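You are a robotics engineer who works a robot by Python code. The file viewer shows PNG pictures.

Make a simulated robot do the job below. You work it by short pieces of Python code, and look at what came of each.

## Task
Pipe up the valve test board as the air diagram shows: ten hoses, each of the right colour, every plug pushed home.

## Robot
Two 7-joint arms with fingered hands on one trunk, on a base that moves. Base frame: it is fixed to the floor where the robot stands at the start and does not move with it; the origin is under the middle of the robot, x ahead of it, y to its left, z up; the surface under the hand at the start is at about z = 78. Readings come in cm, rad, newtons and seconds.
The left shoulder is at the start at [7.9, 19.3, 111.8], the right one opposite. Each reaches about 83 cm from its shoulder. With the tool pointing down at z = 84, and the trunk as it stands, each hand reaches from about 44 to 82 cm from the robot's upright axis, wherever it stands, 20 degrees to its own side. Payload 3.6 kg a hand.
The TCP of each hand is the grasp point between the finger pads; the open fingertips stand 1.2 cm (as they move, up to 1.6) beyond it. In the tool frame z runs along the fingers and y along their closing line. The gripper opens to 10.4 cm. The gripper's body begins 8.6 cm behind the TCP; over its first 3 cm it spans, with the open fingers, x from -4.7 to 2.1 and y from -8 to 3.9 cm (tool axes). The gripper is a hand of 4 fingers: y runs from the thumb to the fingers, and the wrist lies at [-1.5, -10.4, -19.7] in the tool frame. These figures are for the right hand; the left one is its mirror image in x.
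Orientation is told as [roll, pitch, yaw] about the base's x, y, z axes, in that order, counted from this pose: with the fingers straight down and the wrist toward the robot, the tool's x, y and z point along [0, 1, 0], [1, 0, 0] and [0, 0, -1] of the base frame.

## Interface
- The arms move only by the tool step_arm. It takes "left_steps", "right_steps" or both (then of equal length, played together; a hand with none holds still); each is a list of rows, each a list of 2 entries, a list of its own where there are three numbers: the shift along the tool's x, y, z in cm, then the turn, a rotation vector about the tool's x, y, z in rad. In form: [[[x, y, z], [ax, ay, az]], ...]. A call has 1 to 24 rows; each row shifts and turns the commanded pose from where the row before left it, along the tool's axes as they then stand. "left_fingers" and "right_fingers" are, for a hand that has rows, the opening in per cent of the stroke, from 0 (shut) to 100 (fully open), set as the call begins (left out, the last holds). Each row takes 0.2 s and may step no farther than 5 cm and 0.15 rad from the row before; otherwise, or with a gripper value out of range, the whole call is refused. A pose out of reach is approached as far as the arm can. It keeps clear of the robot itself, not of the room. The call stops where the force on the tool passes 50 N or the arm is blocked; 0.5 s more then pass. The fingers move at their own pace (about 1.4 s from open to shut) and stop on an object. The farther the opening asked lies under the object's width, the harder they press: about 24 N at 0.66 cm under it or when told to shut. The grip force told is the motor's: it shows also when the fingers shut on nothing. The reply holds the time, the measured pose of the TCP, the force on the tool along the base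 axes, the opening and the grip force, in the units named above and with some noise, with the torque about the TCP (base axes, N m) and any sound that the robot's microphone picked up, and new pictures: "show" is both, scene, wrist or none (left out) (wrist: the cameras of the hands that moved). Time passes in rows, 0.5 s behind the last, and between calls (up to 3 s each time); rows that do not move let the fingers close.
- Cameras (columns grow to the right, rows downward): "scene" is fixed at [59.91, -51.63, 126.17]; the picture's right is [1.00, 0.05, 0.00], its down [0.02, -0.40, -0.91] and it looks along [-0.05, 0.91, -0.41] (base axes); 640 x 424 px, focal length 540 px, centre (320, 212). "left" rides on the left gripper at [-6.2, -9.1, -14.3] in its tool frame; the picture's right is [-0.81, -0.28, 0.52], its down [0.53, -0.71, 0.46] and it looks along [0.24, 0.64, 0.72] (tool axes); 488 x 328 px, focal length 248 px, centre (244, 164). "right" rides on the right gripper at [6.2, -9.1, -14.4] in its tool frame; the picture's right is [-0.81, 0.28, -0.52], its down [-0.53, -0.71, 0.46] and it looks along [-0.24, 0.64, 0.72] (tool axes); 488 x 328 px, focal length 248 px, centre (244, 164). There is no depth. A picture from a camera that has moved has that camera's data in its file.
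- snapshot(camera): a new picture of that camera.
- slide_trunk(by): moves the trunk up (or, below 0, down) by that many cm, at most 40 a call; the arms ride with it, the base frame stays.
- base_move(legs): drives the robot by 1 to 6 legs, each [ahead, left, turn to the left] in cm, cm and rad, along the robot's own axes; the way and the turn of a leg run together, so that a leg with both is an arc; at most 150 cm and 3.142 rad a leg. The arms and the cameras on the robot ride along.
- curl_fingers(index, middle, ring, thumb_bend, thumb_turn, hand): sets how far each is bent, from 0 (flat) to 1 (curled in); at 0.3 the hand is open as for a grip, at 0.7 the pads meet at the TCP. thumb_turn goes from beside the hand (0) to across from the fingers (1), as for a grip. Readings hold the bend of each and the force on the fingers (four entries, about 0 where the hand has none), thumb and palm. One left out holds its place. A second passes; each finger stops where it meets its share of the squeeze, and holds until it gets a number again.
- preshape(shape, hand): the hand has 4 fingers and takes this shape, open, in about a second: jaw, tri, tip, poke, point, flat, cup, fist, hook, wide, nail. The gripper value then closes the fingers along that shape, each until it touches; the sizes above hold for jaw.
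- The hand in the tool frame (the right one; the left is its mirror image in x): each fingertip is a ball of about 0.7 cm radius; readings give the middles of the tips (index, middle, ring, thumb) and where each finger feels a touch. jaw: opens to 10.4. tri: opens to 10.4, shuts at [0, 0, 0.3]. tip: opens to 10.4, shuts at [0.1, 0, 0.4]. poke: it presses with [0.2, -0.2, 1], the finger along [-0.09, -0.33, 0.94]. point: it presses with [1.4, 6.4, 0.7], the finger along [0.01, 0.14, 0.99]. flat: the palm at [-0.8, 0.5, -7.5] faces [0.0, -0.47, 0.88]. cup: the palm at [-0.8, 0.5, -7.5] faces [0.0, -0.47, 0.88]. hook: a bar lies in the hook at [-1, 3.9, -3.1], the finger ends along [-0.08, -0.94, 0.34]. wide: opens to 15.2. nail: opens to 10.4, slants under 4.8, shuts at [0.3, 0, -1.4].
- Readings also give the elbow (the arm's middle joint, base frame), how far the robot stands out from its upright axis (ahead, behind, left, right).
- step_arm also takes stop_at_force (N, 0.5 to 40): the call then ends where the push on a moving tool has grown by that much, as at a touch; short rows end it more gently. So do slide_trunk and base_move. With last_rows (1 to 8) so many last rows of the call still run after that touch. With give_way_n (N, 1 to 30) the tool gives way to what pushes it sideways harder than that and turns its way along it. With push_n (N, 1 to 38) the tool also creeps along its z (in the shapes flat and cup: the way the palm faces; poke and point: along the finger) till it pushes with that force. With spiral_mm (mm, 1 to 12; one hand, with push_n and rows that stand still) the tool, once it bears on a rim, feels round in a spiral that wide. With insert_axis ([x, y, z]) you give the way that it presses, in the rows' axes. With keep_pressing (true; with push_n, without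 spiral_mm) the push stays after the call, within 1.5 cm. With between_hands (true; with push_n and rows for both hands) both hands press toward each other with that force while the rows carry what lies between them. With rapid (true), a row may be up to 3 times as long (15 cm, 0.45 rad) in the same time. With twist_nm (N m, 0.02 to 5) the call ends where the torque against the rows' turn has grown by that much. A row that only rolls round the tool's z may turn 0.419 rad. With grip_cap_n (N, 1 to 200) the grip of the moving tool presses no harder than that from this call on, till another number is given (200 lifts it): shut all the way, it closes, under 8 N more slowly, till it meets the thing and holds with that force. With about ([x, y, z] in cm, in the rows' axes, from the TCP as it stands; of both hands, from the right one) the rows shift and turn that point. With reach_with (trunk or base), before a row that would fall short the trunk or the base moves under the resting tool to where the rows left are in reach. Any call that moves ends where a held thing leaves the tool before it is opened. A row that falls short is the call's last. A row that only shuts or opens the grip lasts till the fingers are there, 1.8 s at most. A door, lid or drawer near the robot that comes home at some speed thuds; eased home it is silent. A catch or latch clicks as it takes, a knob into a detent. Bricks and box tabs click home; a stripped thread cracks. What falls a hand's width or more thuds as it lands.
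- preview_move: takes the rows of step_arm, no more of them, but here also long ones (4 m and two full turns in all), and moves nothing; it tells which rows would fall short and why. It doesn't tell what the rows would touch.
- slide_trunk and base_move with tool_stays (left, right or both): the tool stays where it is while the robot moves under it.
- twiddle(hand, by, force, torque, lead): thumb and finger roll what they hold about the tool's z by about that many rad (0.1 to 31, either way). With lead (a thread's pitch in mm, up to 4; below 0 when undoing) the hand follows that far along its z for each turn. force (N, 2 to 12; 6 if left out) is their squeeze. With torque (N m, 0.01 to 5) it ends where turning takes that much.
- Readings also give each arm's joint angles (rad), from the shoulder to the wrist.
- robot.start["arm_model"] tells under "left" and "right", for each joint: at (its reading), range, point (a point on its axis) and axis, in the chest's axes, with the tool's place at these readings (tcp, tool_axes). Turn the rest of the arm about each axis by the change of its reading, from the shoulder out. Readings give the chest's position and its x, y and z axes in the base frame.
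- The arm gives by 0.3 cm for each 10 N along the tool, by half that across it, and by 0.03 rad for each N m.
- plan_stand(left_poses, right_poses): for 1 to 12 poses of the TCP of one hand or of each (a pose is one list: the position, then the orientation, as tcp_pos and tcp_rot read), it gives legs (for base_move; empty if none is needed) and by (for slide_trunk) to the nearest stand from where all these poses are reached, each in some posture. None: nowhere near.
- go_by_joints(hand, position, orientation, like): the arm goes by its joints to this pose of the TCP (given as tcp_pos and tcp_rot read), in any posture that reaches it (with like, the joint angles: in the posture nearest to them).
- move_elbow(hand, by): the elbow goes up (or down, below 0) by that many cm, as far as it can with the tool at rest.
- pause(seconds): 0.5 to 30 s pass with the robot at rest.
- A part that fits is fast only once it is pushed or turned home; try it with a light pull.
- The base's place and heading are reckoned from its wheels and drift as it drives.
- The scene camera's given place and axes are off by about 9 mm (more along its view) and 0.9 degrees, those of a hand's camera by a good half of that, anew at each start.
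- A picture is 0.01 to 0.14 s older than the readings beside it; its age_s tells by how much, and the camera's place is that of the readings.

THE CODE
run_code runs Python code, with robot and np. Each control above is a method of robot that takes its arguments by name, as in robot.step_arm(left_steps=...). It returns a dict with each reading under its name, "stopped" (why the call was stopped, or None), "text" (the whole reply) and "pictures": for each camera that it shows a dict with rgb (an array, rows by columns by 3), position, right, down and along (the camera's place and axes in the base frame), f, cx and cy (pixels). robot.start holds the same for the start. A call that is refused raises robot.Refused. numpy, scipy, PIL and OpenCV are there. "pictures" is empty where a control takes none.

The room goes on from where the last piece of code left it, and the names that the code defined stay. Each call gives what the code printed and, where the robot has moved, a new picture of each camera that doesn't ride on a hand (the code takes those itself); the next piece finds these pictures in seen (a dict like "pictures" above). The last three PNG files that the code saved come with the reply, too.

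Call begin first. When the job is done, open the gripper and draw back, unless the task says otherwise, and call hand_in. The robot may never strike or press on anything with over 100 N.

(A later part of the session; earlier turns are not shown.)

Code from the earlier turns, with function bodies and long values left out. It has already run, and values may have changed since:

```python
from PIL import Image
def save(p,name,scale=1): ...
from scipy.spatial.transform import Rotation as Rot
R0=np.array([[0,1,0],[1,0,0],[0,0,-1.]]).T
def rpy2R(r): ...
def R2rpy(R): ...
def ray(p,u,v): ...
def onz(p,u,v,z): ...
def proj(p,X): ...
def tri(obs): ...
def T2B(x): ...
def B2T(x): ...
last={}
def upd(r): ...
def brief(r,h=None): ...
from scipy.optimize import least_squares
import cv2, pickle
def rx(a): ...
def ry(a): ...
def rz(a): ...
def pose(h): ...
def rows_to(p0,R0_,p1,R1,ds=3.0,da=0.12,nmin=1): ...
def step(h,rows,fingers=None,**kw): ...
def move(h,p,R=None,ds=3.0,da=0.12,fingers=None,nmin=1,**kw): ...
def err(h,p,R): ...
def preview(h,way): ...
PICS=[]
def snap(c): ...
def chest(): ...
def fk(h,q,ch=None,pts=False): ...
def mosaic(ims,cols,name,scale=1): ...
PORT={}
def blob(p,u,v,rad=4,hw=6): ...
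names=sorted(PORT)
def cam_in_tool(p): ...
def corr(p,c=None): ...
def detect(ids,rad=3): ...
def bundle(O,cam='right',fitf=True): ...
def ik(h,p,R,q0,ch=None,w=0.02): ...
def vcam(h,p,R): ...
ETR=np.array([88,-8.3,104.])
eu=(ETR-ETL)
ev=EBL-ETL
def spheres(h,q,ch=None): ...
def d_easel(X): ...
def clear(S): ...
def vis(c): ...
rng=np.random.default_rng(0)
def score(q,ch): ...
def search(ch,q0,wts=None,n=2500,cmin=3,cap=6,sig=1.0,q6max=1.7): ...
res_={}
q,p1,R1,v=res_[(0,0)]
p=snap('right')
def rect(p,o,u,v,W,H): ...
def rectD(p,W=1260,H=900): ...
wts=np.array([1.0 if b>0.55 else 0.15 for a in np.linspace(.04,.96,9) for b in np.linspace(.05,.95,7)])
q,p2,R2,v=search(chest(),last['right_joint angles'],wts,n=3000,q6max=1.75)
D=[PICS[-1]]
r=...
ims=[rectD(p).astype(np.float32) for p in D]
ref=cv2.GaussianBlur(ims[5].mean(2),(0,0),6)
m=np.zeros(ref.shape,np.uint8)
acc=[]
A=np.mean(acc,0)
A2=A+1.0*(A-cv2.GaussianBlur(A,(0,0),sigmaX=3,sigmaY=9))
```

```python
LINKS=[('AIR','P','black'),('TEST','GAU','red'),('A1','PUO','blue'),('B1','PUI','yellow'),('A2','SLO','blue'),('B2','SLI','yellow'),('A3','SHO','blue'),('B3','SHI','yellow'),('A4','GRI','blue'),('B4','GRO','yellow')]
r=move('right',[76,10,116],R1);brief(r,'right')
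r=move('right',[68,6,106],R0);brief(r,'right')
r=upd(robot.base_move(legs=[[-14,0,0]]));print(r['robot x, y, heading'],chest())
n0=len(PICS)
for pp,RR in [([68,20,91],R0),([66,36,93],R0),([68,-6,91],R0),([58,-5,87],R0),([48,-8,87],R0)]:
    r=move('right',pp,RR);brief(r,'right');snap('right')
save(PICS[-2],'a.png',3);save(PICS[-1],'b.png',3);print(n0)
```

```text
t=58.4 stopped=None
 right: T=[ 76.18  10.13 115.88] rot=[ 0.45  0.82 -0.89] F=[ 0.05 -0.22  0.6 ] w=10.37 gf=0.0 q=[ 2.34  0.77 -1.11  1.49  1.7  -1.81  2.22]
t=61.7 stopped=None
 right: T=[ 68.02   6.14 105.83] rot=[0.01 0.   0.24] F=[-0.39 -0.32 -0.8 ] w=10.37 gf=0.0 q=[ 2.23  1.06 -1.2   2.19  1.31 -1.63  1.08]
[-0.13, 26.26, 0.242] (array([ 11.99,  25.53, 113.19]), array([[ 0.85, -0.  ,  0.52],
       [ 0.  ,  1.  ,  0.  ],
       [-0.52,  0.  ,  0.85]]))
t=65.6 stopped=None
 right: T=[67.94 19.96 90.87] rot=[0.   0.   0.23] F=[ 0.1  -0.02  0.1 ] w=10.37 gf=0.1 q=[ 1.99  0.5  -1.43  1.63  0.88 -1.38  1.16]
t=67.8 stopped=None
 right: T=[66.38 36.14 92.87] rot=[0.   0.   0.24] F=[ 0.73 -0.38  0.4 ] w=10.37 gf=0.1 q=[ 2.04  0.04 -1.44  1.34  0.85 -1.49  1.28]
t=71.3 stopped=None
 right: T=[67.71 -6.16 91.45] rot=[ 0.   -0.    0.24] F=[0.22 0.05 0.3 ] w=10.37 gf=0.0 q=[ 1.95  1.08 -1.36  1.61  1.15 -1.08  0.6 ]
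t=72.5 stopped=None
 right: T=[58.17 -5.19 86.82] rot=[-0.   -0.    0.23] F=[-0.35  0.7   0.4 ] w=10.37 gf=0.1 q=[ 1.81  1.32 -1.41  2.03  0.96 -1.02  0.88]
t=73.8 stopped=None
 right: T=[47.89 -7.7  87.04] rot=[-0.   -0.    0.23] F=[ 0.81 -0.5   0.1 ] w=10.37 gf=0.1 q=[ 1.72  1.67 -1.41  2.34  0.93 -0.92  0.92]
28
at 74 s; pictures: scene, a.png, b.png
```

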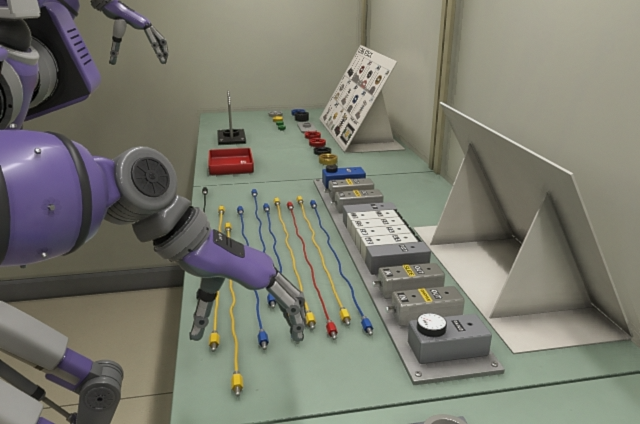

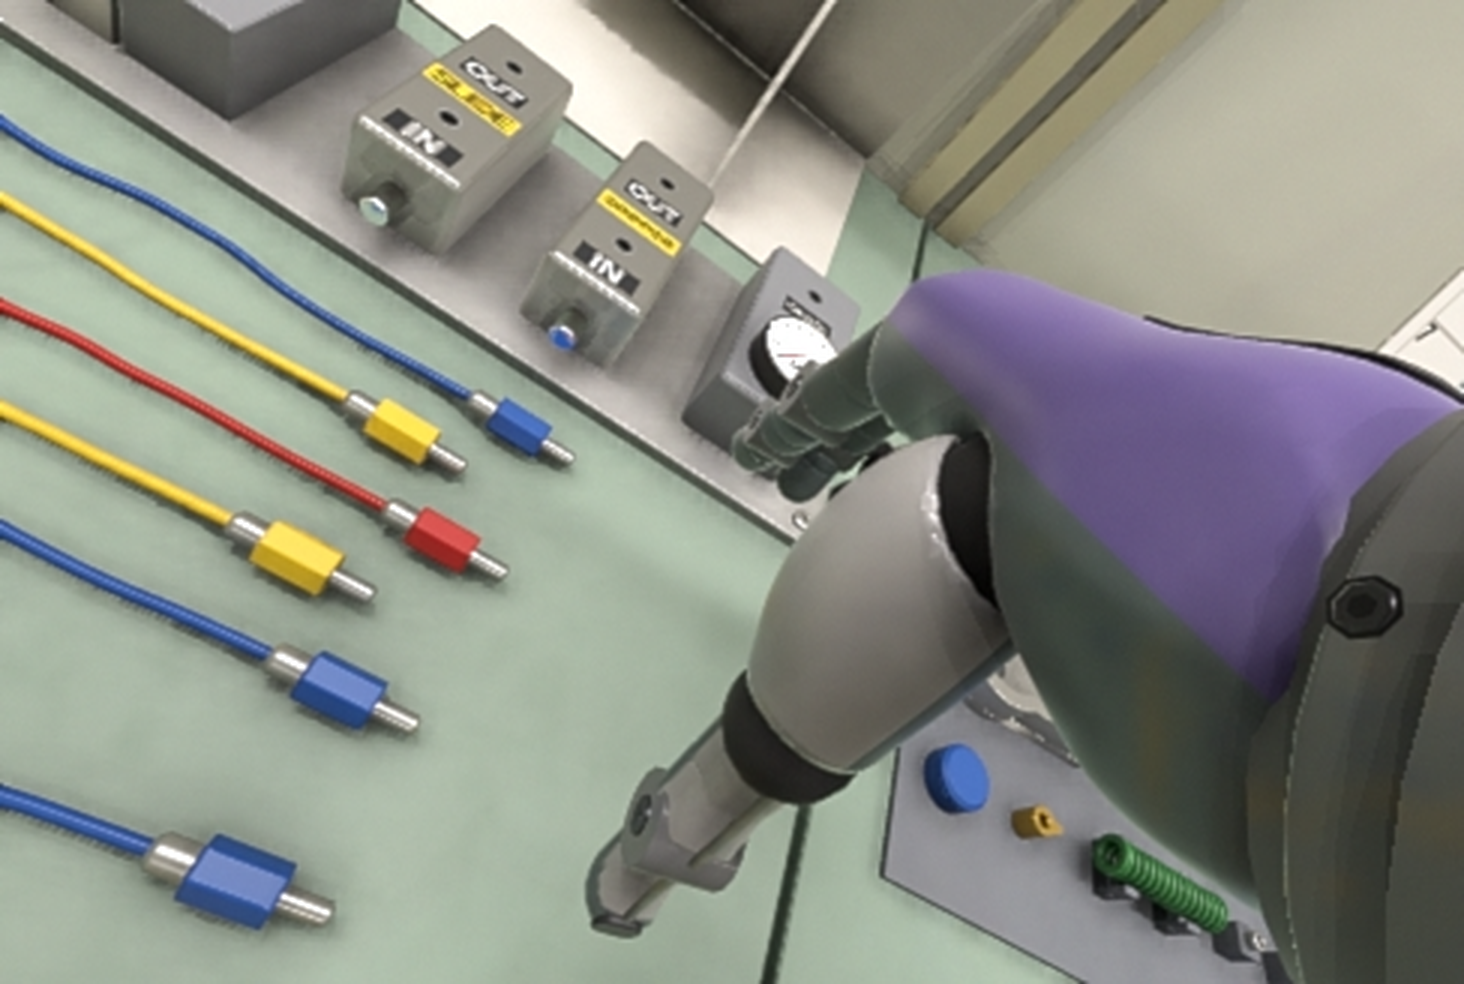

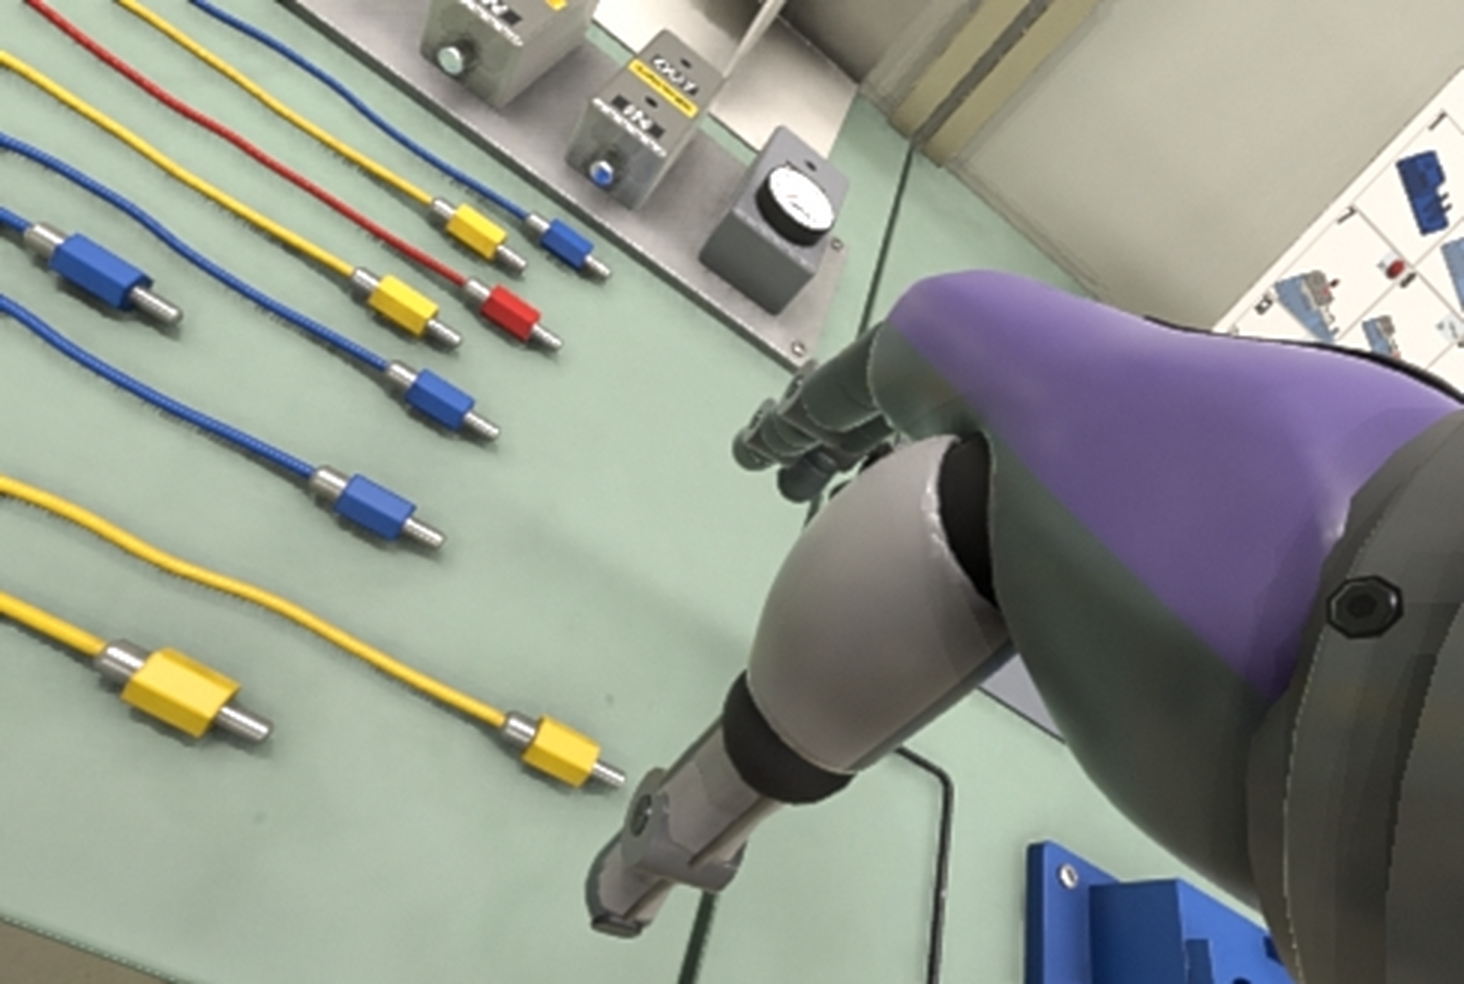

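```python
PORT0={n:v.copy() for n,v in PORT.items()}
def relocate(ids,rad=6,its=(6,3,2)):
    global PORT
    c0=np.mean([PORT0[n] for n in names],0)
    x=np.zeros(6)
    base={n:PORT[n].copy() for n in names}
    for rad in its:
        O=detect(ids,rad);keys=list(O);Q={i:corr(PICS[i]) for i in ids}
        def tf(x,X): return Rot.from_rotvec(x[3:]).apply(X-c0)+c0+x[:3]
        s=least_squares(lambda x:np.r_[np.ravel([proj(Q[i],tf(x,base[n]))-O[(i,n)] for i,n in keys]),x[3:5]*300],x,loss='cauchy',f_scale=0.7)
        x=s.x
        for n in names: PORT[n]=tf(x,base[n])
    res=s.fun[:-2].reshape(-1,2)
    print('shift',x[:3],'rot',np.degrees(x[3:]),len(keys),np.sqrt((res**2).mean()))
    for i in ids:
        rr=np.array([r for k,r in zip(keys,res) if k[0]==i])
        if len(rr): print(i,len(rr),rr.mean(0),rr.std(0))
relocate(range(28,33))
a,b=corr(PICS[31]),corr(PICS[32])
for nm,(u1,v1),(u2,v2) in [('tip',(331,912),(442,542)),('tip',(418,724),(497,434)),('tip',(507,574),(561,346)),('tip',(573,459),(609,274))]:
    print(nm,tri([(a,u1/3,v1/3),(b,u2/3,v2/3)]))
def top(p,x0,x1,y0,y1,z,s=40,grid=True):
    W=int((y1-y0)*s);H=int((x1-x0)*s)
    im=rect(p,np.array([x1,y1,z],float),np.array([0,y0-y1,0.]),np.array([x0-x1,0,0.]),W,H).copy()
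    if grid:
        st=1 if s>=30 else 5
        for x in range(int(np.ceil(x0/st))*st,int(x1)+1,st):
            v=int((x1-x)*s);cv2.line(im,(0,v),(8,v),(255,0,255),1);cv2.putText(im,str(x),(10,v+4),0,.4,(255,0,255))
            for y in range(int(np.ceil(y0/st))*st,int(y1)+1,st): cv2.circle(im,(int((y1-y)*s),v),1,(255,0,255),-1)
        for y in range(int(np.ceil(y0/st))*st,int(y1)+1,st): cv2.putText(im,str(y),(int((y1-y)*s)-6,H-4),0,.4,(255,0,255))
    return im
Image.fromarray(np.hstack([top(PICS[31],41,69,-10,8,78.75),top(PICS[32],41,69,-10,8,78.75)])).save('a.png')
```

```text
shift [-0.07  0.23  0.01] rot [ 0.09 -0.01  0.24] 35 0.7924099389422353
28 13 [-0.02  0.13] [0.26 0.14]
29 10 [0.75 0.2 ] [0.38 0.26]
30 4 [-1.81 -1.11] [0.34 0.13]
31 5 [-1.47 -0.67] [0.18 0.18]
32 3 [-0.92 -0.07] [0.02 0.02]
tip (array([50.59, -1.35, 78.43]), [array([-0.3, -0. ]), array([0.3, 0.1])])
tip (array([55.3 , -0.84, 78.57]), [array([-0.6, -0.1]), array([0.4, 0.1])])
tip (array([60.62, -0.87, 78.68]), [array([-0.3, -0. ]), array([0.2, 0.1])])
tip (array([65.95, -0.8 , 78.77]), [array([-0.4, -0.1]), array([0.4, 0.1])])
at 74 s; pictures: a.png
```

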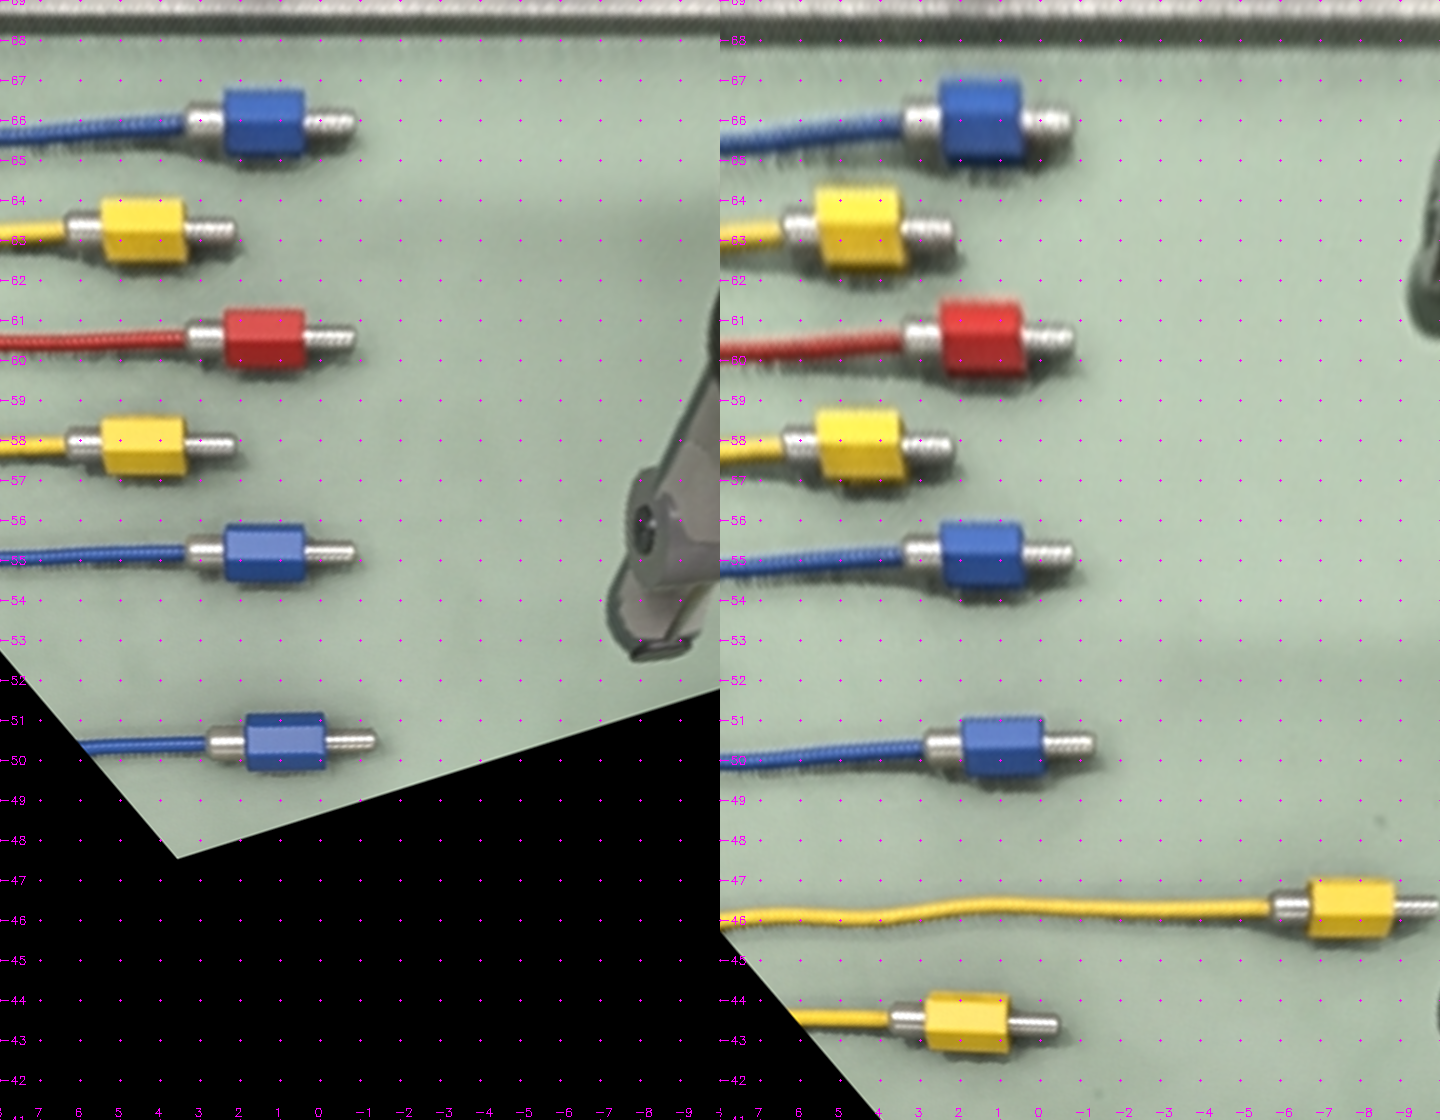

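```python
r=move('right',[52,-12,98],R0)
ims=[];ims2=[]
for sh in ['tip','tri','nail']:
    r=upd(robot.preshape(shape=sh,hand='right'))
    for o in [25,13]:
        r=step('right',[[[0,0,0],[0,0,0]]],o)
        print(sh,o,r['right_grip_width'],r['right_bend'],r['right_fingertips'])
    ims.append(snap('right')['rgb']);s=snap('scene');u,v=proj(s,pose('right')[0]).astype(int);ims2.append(s['rgb'][v-150:v+40,u-130:u+70])
mosaic(ims,3,'a.png',1.2);mosaic(ims2,3,'b.png',2.8)
```

```text
tip 25 2.52 [0.67, 0.93, 0.96, 0.61, 1.0] [[0.11, 1.31, 0.17], [-0.86, -0.38, -4.76], [-2.48, -0.66, -5.68], [0.06, -1.44, 0.13]]
tip 13 1.35 [0.71, 0.95, 0.97, 0.65, 1.0] [[0.15, 0.55, 0.08], [-0.81, -0.35, -5.1], [-2.49, -0.73, -5.86], [0.13, -0.57, -0.03]]
tri 25 2.71 [0.61, 0.61, 0.95, 0.59, 1.0] [[0.75, 2.04, 0.34], [-0.89, 1.97, 0.28], [-2.53, -0.79, -5.41], [-0.02, -2.03, 0.26]]
tri 13 1.43 [0.66, 0.65, 0.95, 0.64, 1.0] [[0.87, 1.32, 0.4], [-0.96, 1.34, 0.4], [-2.53, -0.79, -5.41], [0.01, -1.37, 0.21]]
nail 25 2.57 [0.72, 0.93, 0.95, 0.5, 1.0] [[0.18, 1.99, -1.33], [-0.88, -0.37, -4.84], [-2.48, -0.74, -5.54], [0.24, -2.07, -1.62]]
nail 13 1.3 [0.74, 0.94, 0.96, 0.5, 1.0] [[0.43, 1.1, -1.52], [-0.88, -0.37, -4.84], [-2.48, -0.74, -5.54], [0.34, -1.31, -1.56]]
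at 87 s; pictures: scene, a.png, b.png
```

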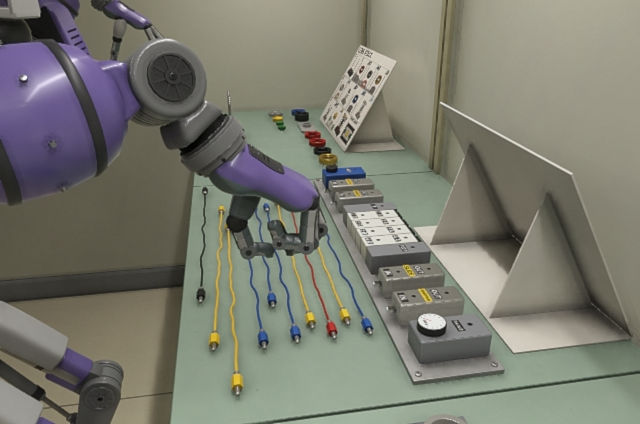

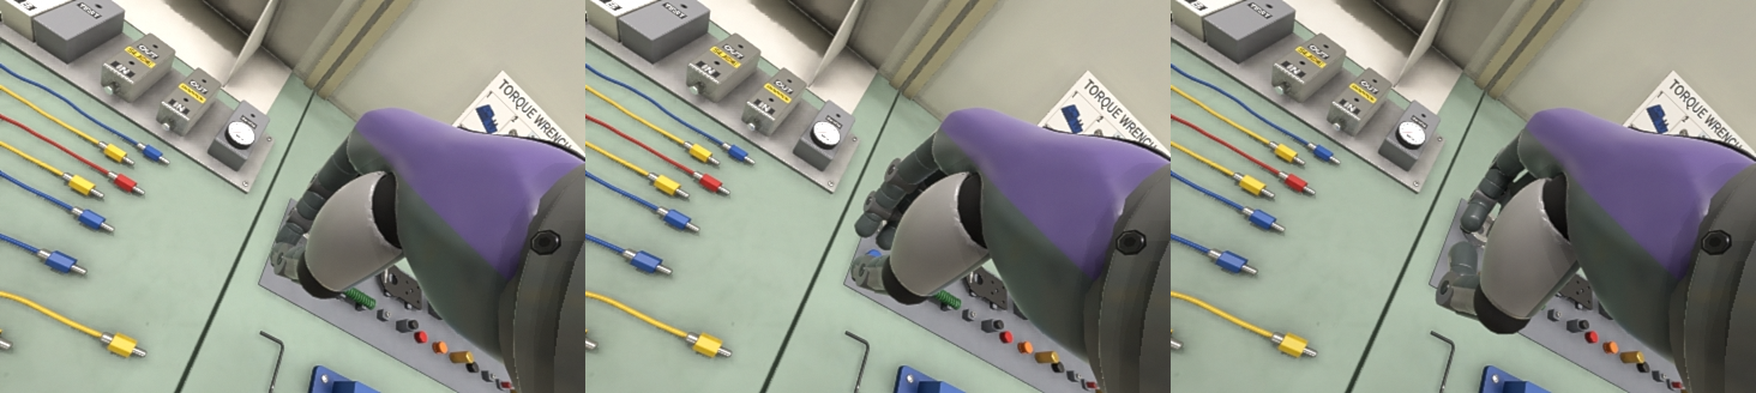

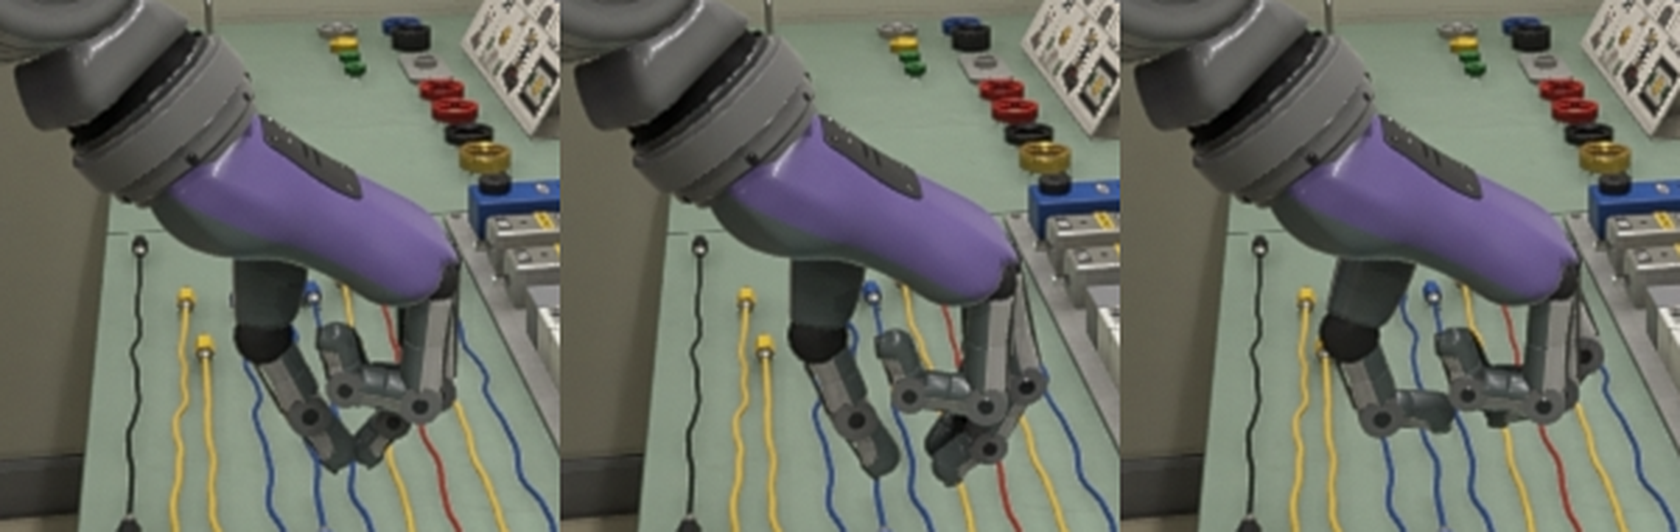

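```python
r=upd(robot.preshape(shape='tip',hand='right'))
r=move('right',[55,10,96],R0,fingers=36)
def settle(h,n=1):
    return step(h,[[[0,0,0],[0,0,0]]]*n)
def goto(h,p,R=None,tol=0.08,it=3,**kw):
    if R is None: R=pose(h)[1]
    r=move(h,p,R,**kw)
    for i in range(it):
        if r['stopped']: break
        e,a=err(h,p,R)
        if np.linalg.norm(e)<tol and np.linalg.norm(a)<0.4: break
        r=move(h,p,R,nmin=1)
    return r
n0=len(PICS)
for pp,RR in [([62,42,90],R0),([50,44,90],R0)]:
    r=goto('right',pp,RR);brief(r,'right');snap('right')
print(r['right_fingertips'],r['right_grip_width'])
Image.fromarray(np.hstack([top(PICS[n0],38,72,44,64,78.65,32),top(PICS[n0+1],38,72,44,64,78.65,32)])).save('a.png')
Image.fromarray(np.vstack([top(PICS[i],66,86,y0,y0+40,82.7,32) for i,y0 in ((0,25),(2,-10))])).save('b.png')
```

```text
t=94.6 stopped=None
 right: T=[61.97 42.1  90.14] rot=[-0.    0.    0.24] F=[0.39 0.32 0.2 ] w=3.87 gf=0.0 q=[ 2.03 -0.1  -1.52  1.32  0.83 -1.5   1.42]
t=96.6 stopped=None
 right: T=[50.06 44.01 89.96] rot=[0.   0.   0.24] F=[-0.85 -0.1   0.4 ] w=3.87 gf=0.0 q=[ 2.   -0.15 -1.54  1.68  0.82 -1.76  1.74]
[[0.01, 2.58, 0.38], [-0.91, -0.38, -4.72], [-2.44, -0.67, -5.45], [-0.01, -2.71, 0.29]] 3.87
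at 97 s; pictures: scene, a.png, b.png
```

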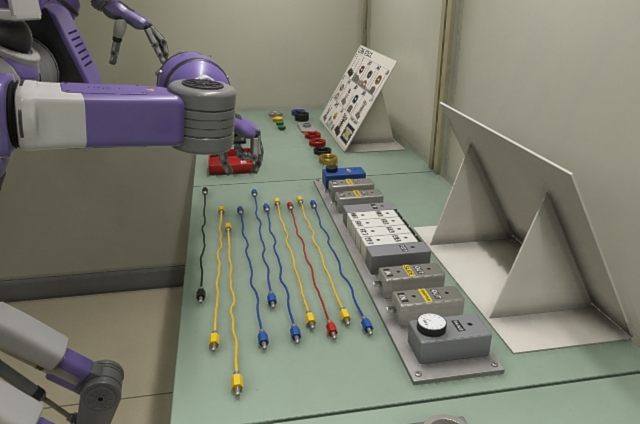

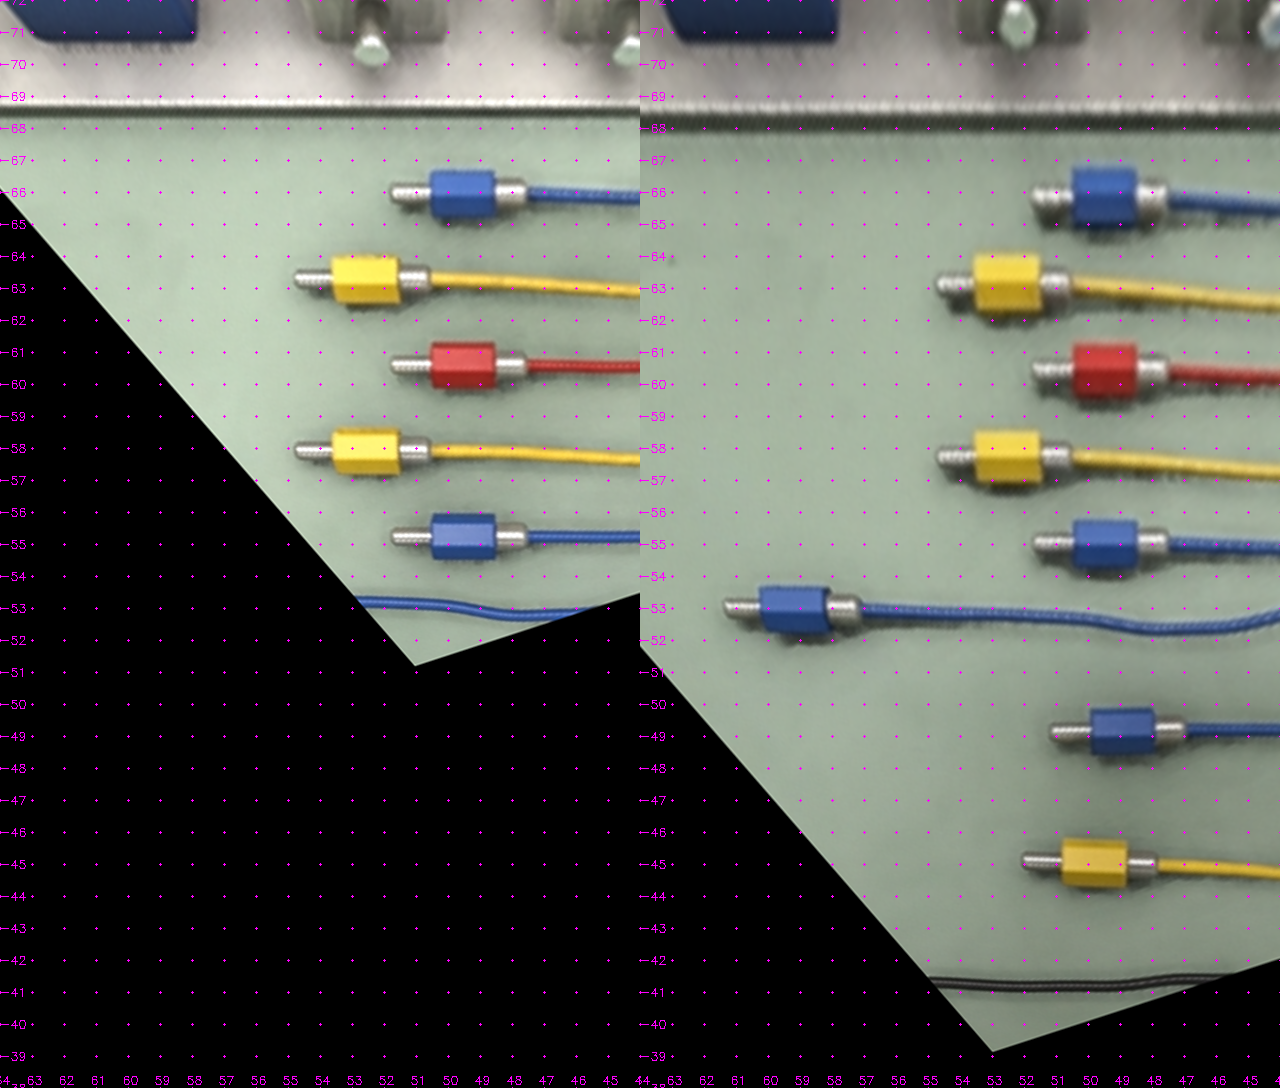

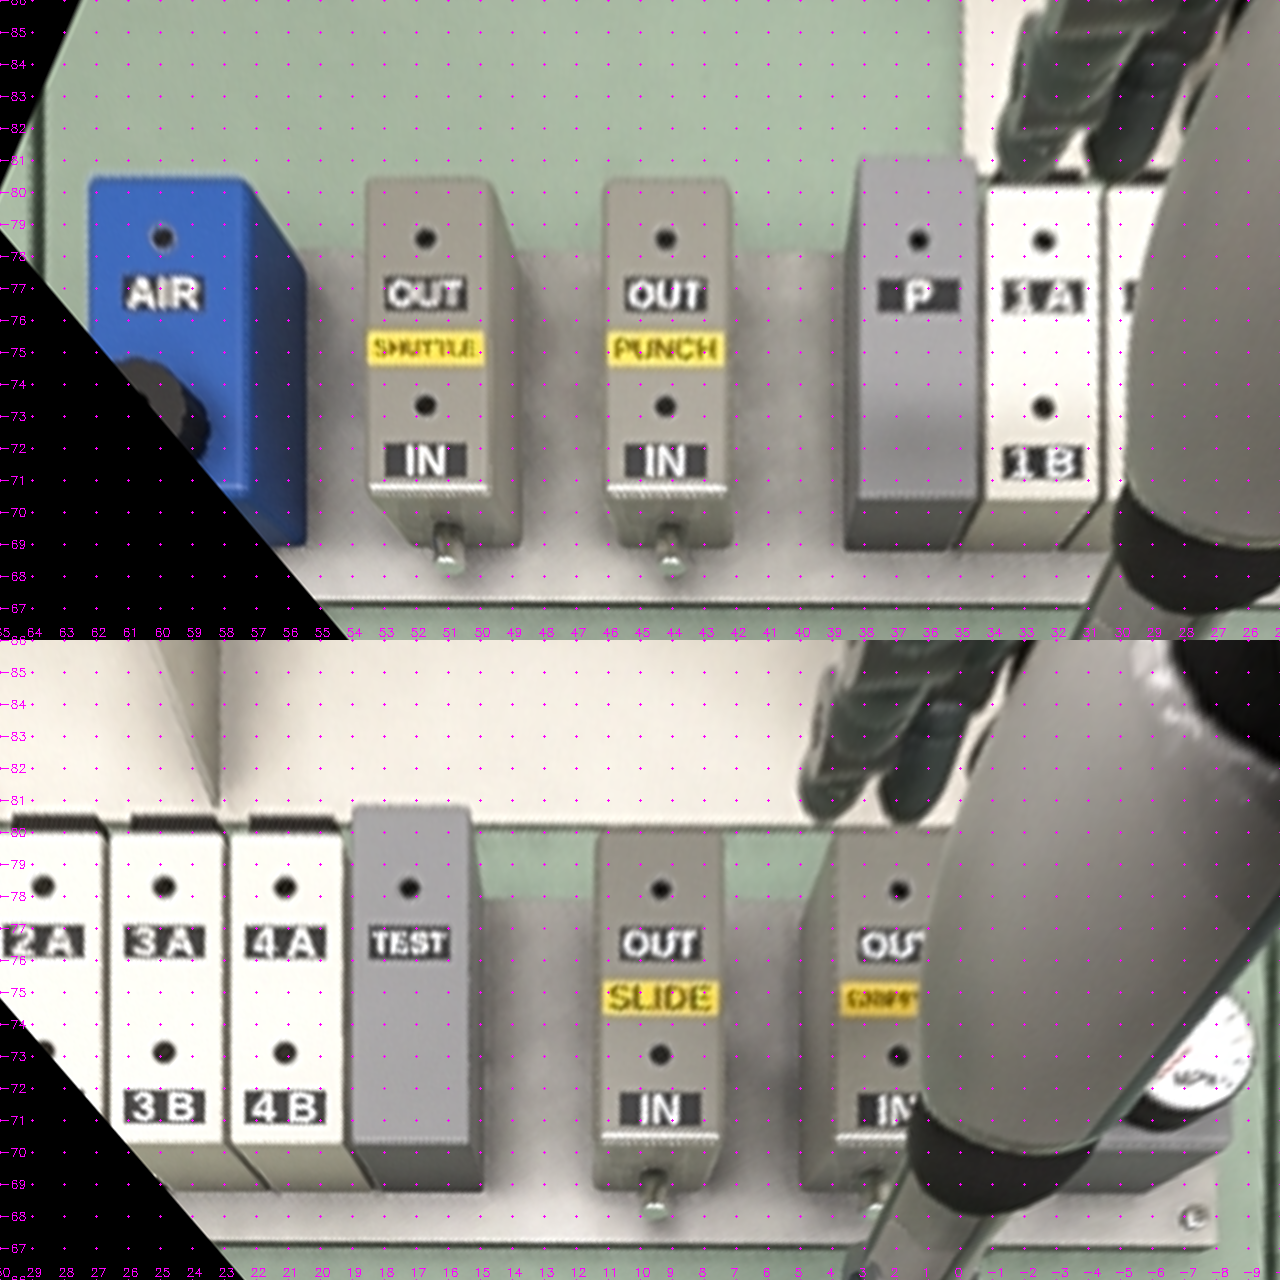

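```python
for o in [30,26,22,30,22]:
    r=step('right',[[[0,0,0],[0,0,0]]],o);a=(r['right_grip_width'],r['right_fingertips'][0],r['right_fingertips'][3])
    r=upd(robot.pause(seconds=1.0))
    print(o,a,'|',r['right_grip_width'],r['right_fingertips'][0],r['right_fingertips'][3],r['right_grasp_force'])
Rp=rx(38)@R0
CP=np.array([0.1,0,0.2])
r=goto('right',np.array([60.62,49.4,84])-Rp@CP,Rp);brief(r,'right')
p=snap('right');save(p,'a.png',3)
```

```text
30 (3.16, [0.03, 2.17, 0.42], [-0.01, -2.35, 0.28]) | 3.23 [0.01, 2.24, 0.34] [-0.01, -2.35, 0.28] 0.1
26 (2.59, [-0.01, 1.9, 0.46], [0.03, -1.96, 0.25]) | 2.68 [0.0, 2.02, 0.39] [-0.03, -2.12, 0.31] 0.1
22 (2.08, [0.16, 1.75, 0.36], [-0.06, -1.75, 0.31]) | 2.0 [-0.01, 1.8, 0.48] [-0.01, -1.93, 0.38] 0.1
30 (3.22, [0.01, 2.26, 0.45], [-0.02, -2.2, 0.29]) | 3.26 [0.01, 2.26, 0.45] [-0.02, -2.2, 0.29] 0.1
22 (1.96, [0.04, 1.68, 0.38], [0.01, -1.67, 0.25]) | 2.11 [0.0, 1.83, 0.37] [-0.02, -1.88, 0.33] 0.1
t=109.3 stopped=None
 right: T=[60.66 49.22 84.03] rot=[ 0.67 -0.    0.24] F=[ 0.7  -0.07  0.4 ] w=2.11 gf=0.0 q=[ 1.7   0.04 -1.49  1.45  0.47 -0.94  1.84]
at 109 s; pictures: scene, a.png
```

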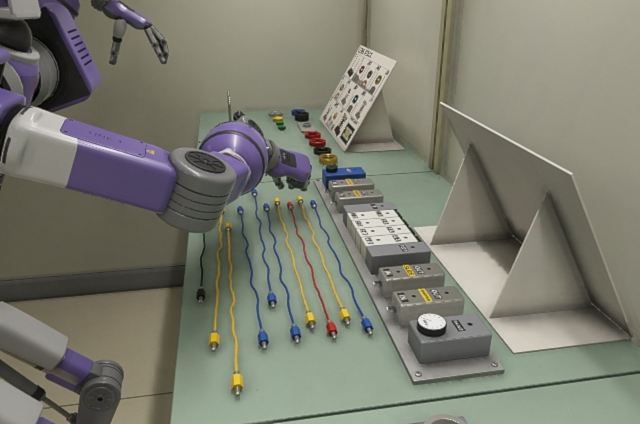

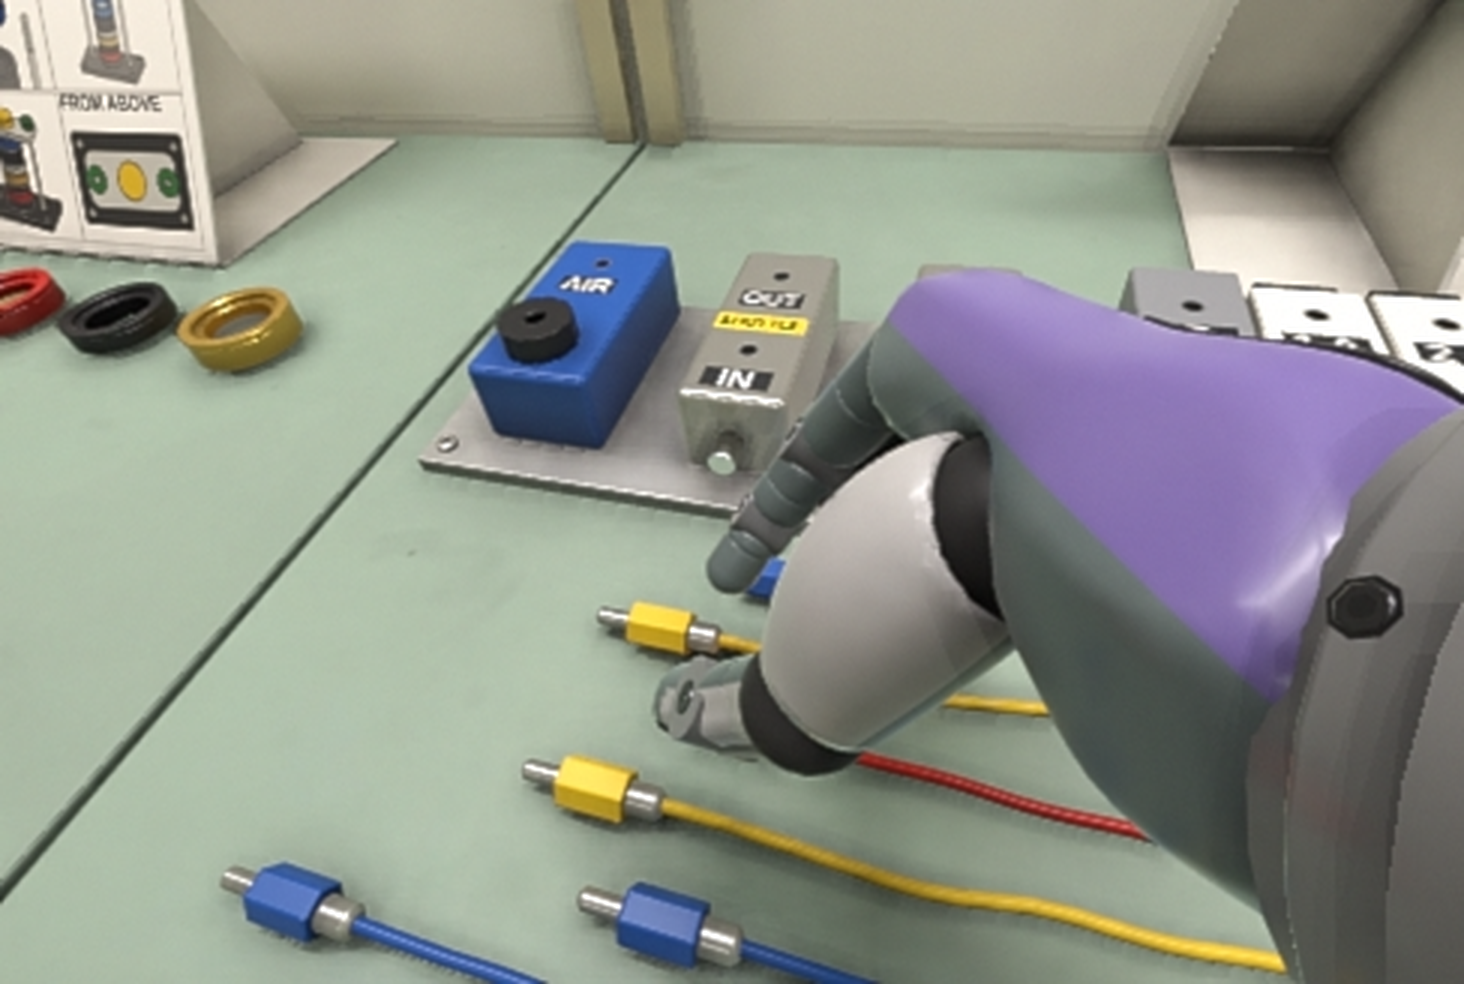

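```python
CP=np.array([0.0,0,0.35])
def cpos(h):
    p,R=pose(h);return p+R@CP
def gotoC(h,c,R,**kw): return goto(h,np.asarray(c,float)-R@CP,R,**kw)
def moveC(h,c,R=None,**kw):
    if R is None: R=pose(h)[1]
    return move(h,np.asarray(c,float)-R@CP,R,**kw)
r=gotoC('right',[60.62,49.45,80.3],Rp);print(cpos('right'))
p=snap('right');
r=moveC('right',[60.62,49.45,78.4],Rp,ds=0.2,stop_at_force=3);print(r['text']);print(cpos('right'))
p2=snap('right')
def zoom(p,u,v,hw=60,s=5):
    im=np.pad(np.asarray(p['rgb']).astype(np.uint8),((200,200),(200,200),(0,0)));u=int(np.clip(u,-100,700));v=int(np.clip(v,-100,500))
    return cv2.resize(im[v+200-hw:v+200+hw,u+200-hw:u+200+hw],None,fx=s,fy=s,interpolation=cv2.INTER_CUBIC)
mosaic([zoom(p,235,210),zoom(p2,235,210)],2,'a.png')
```

```text
[60.64 49.4  80.27]
STOPPED stopped in row 10 (right hand): the force on the tool changed by as much as was asked; the commanded pose now lies on the row's line, as far along as the tool got
t: 112.6
left_tcp_pos: [8.57, 82.44, 108.01]
left_tcp_rot: [-0.002, 0.004, 0.245]
left_force: [-0.2, 0.0, 0.5]
left_moment: [0.03, 0.01, 0.01]
left_grip_width: 10.35
left_grasp_force: 0.1
left_shape: jaw
left_bend: [0.3, 0.3, 0.3, 0.3, 0.97]
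left_finger forces: [0.1, 0.1, 0.0, 0.1, 0.1, 0.0]
left_fingertips: [[-0.6, 5.84, 0.28], [1.01, 5.94, 0.45], [2.79, 5.96, 0.03], [-0.01, -5.93, 0.18]]
left_joint angles: [-0.714, 0.929, 2.039, 1.967, 1.826, -1.672, -0.183]
left_elbow: [-18.98, 68.93, 108.35]
right_tcp_pos: [47.36, 62.0, 79.28]
right_tcp_rot: [0.661, 0.007, 0.235]
right_force: [-0.5, 0.1, 0.4]
right_moment: [-0.01, 0.02, 0.0]
right_grip_width: 2.48
right_grasp_force: 0.1
right_shape: tip
right_bend: [0.61, 0.93, 0.95, 0.6, 1.0]
right_finger forces: [0.1, 0.0, 0.1, 0.1, 0.6, 0.1]
right_fingertips: [[0.02, 1.93, 0.38], [-0.91, -0.37, -4.65], [-2.51, -0.69, -5.53], [0.0, -1.92, 0.24]]
right_touch: [-, -, -, [-0.71, -2.1, 1.01]]
right_joint angles: [1.616, 0.023, -1.517, 1.363, 0.398, -0.862, 1.854]
right_elbow: [38.39, 18.13, 97.16]
right joints allow a turn about the tool's z of: [1.222, -1.745]
trunk travel left (down, up): [-35.4, 18.3]
robot x, y, heading: [-0.17, 26.25, 0.242]
stands out: [59.2, 27.2, 59.1, 26.0]
chest position: [5.71, 27.71, 113.19]
chest axes: [[0.8293, 0.2015, -0.5212], [-0.2361, 0.9717, 0.0], [0.5064, 0.123, 0.8534]]
stopped in row 10 (right hand): the force on the tool changed by as much as was asked; the commanded pose now lies on the row's line, as far along as the tool got
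[60.52 49.45 79.  ]
at 113 s; pictures: scene, a.png
```

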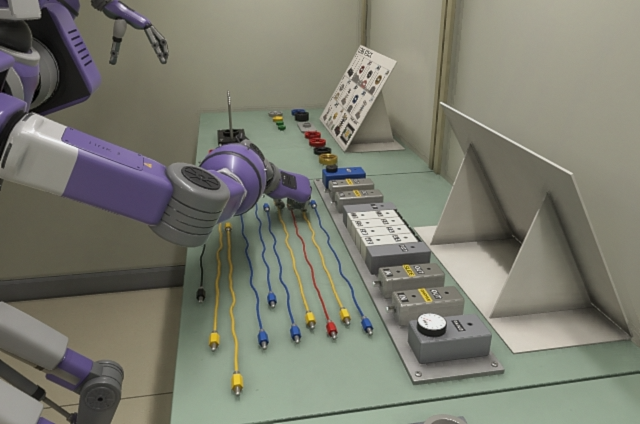

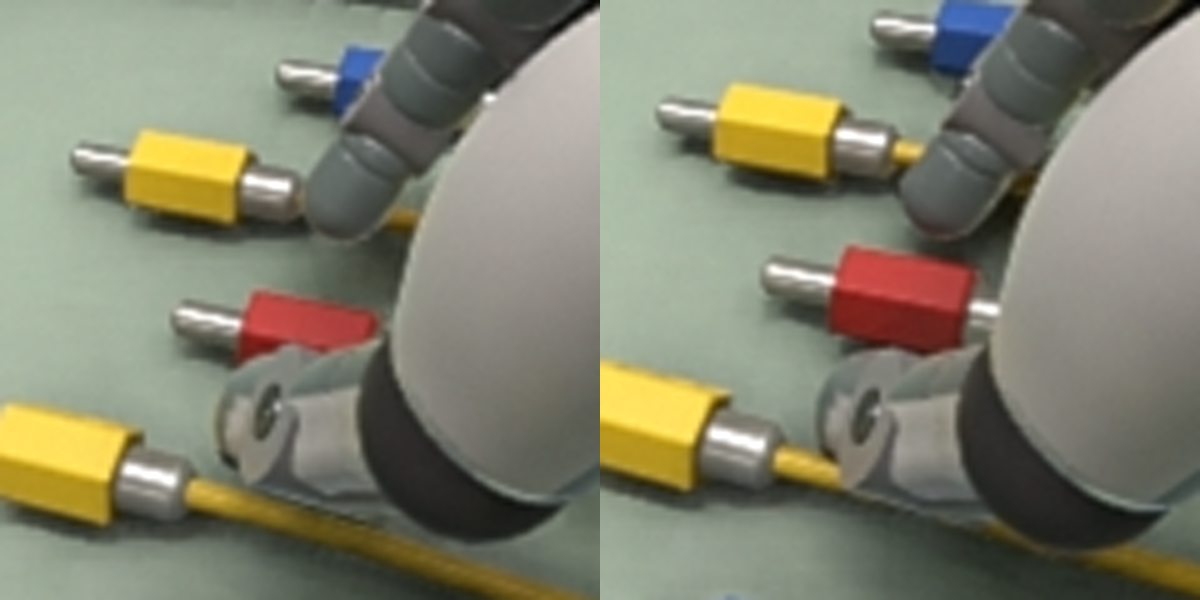

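```python
def hb(r,h):
    print(f"C={cpos(h)} F={B2T(r[h+'_force'])} w={r[h+'_grip_width']} gf={r[h+'_grasp_force']} ff={r[h+'_finger forces']} tips={r[h+'_fingertips'][0]},{r[h+'_fingertips'][3]} touch={r.get(h+'_touch')} stop={r['stopped']}", [l for l in r['text'].split('\n') if 'sound' in l or 'hear' in l or 'click' in l])
Z=[[0,0,0],[0,0,0]]
r=step('right',[Z]*3,0,grip_cap_n=6);hb(r,'right')
p=snap('right')
r=step('right',[Z]*3,0,grip_cap_n=15);hb(r,'right')
p2=snap('right')
r=moveC('right',cpos('right')+[0,0,2],ds=0.5);hb(r,'right')
p3=snap('right')
mosaic([zoom(q,235,210) for q in (p,p2,p3)],3,'a.png')
```

```text
C=[60.53 49.44 79.03] F=[-0.25  0.26  1.5 ] w=0.8 gf=6.2 ff=[2.9, 0.1, 0.0, 0.0, 3.1, 0.0] tips=[0.29, 0.5, 0.32],[0.08, -1.01, 0.19] touch=[[0.07, 0.28, 0.32], None, None, [0.0, -0.76, 0.3]] stop=None []
C=[60.53 49.54 78.87] F=[-0.39 -0.32  0.9 ] w=0.54 gf=15.2 ff=[11.5, 0.0, 0.0, 0.1, 10.2, 0.0] tips=[0.19, 0.45, 0.32],[0.13, -0.8, 0.11] touch=[[0.26, 0.39, 0.51], None, None, [0.12, -0.6, 0.24]] stop=None []
C=[60.55 49.49 80.9 ] F=[ 0.05 -0.63  0.8 ] w=0.47 gf=7.1 ff=[3.6, 0.1, 0.1, 0.0, 3.5, 0.0] tips=[0.15, 0.52, 0.21],[0.13, -0.8, 0.11] touch=[[0.11, 0.35, 0.49], None, None, [0.1, -0.54, 0.26]] stop=None []
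at 117 s; pictures: scene, a.png
```

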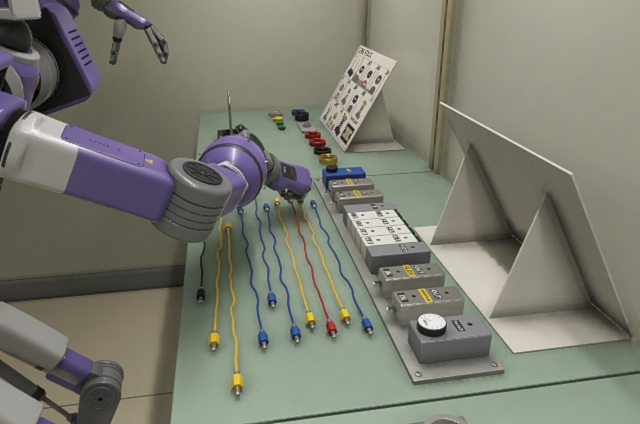

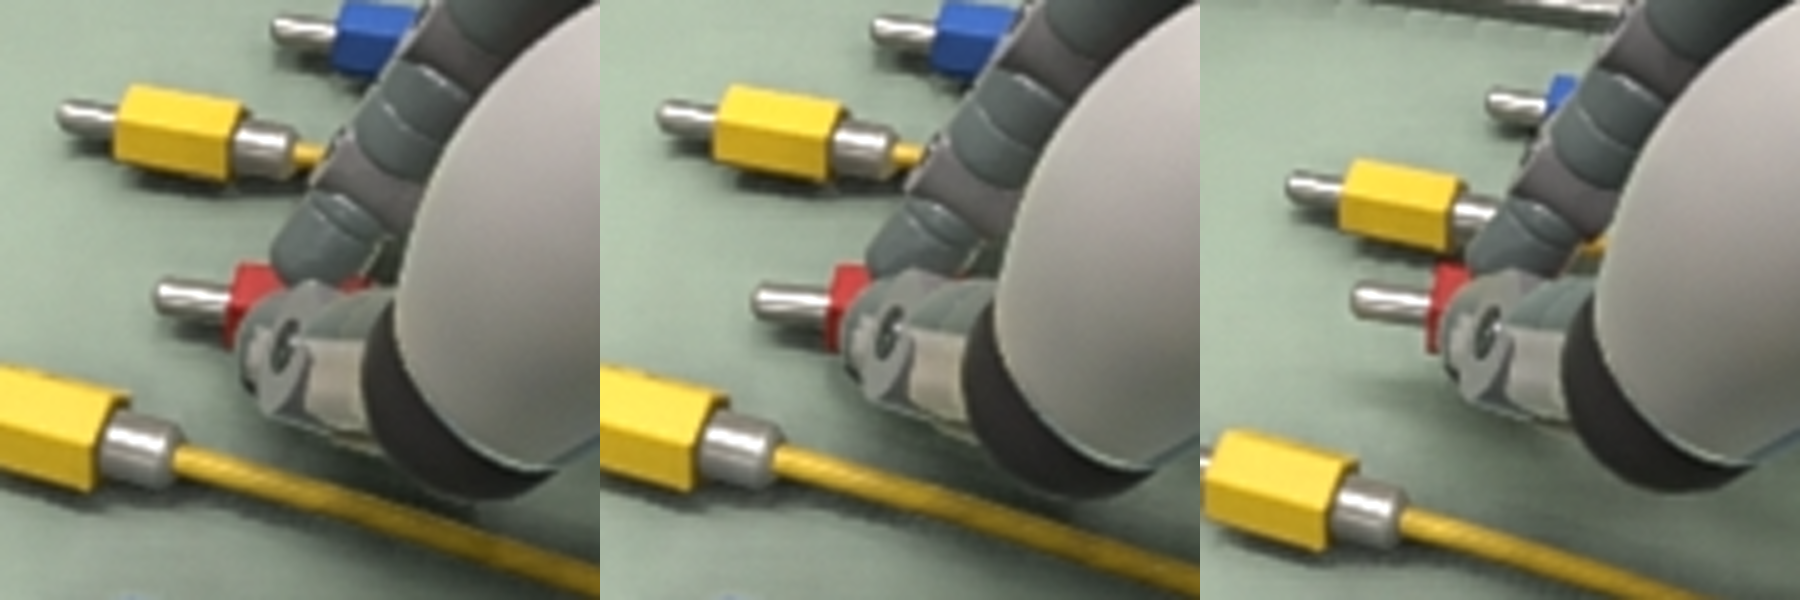

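```python
r=moveC('right',[60.6,46,90],ds=1.5);hb(r,'right')
p=snap('right');s=snap('scene')
u,v=proj(s,cpos('right'))
mosaic([zoom(p,235,210),zoom(s,u,v,40,7.5)],2,'a.png')
save(p,'b.png',2)
```

```text
C=[60.68 45.83 89.97] F=[-0.7   0.07 -0.8 ] w=0.46 gf=6.5 ff=[3.6, 0.1, 0.0, 0.0, 3.6, 0.1] tips=[0.16, 0.37, 0.28],[0.13, -0.8, 0.11] touch=[[0.05, 0.36, 0.55], None, None, [0.05, -0.56, 0.42]] stop=None []
at 118 s; pictures: scene, a.png, b.png
```

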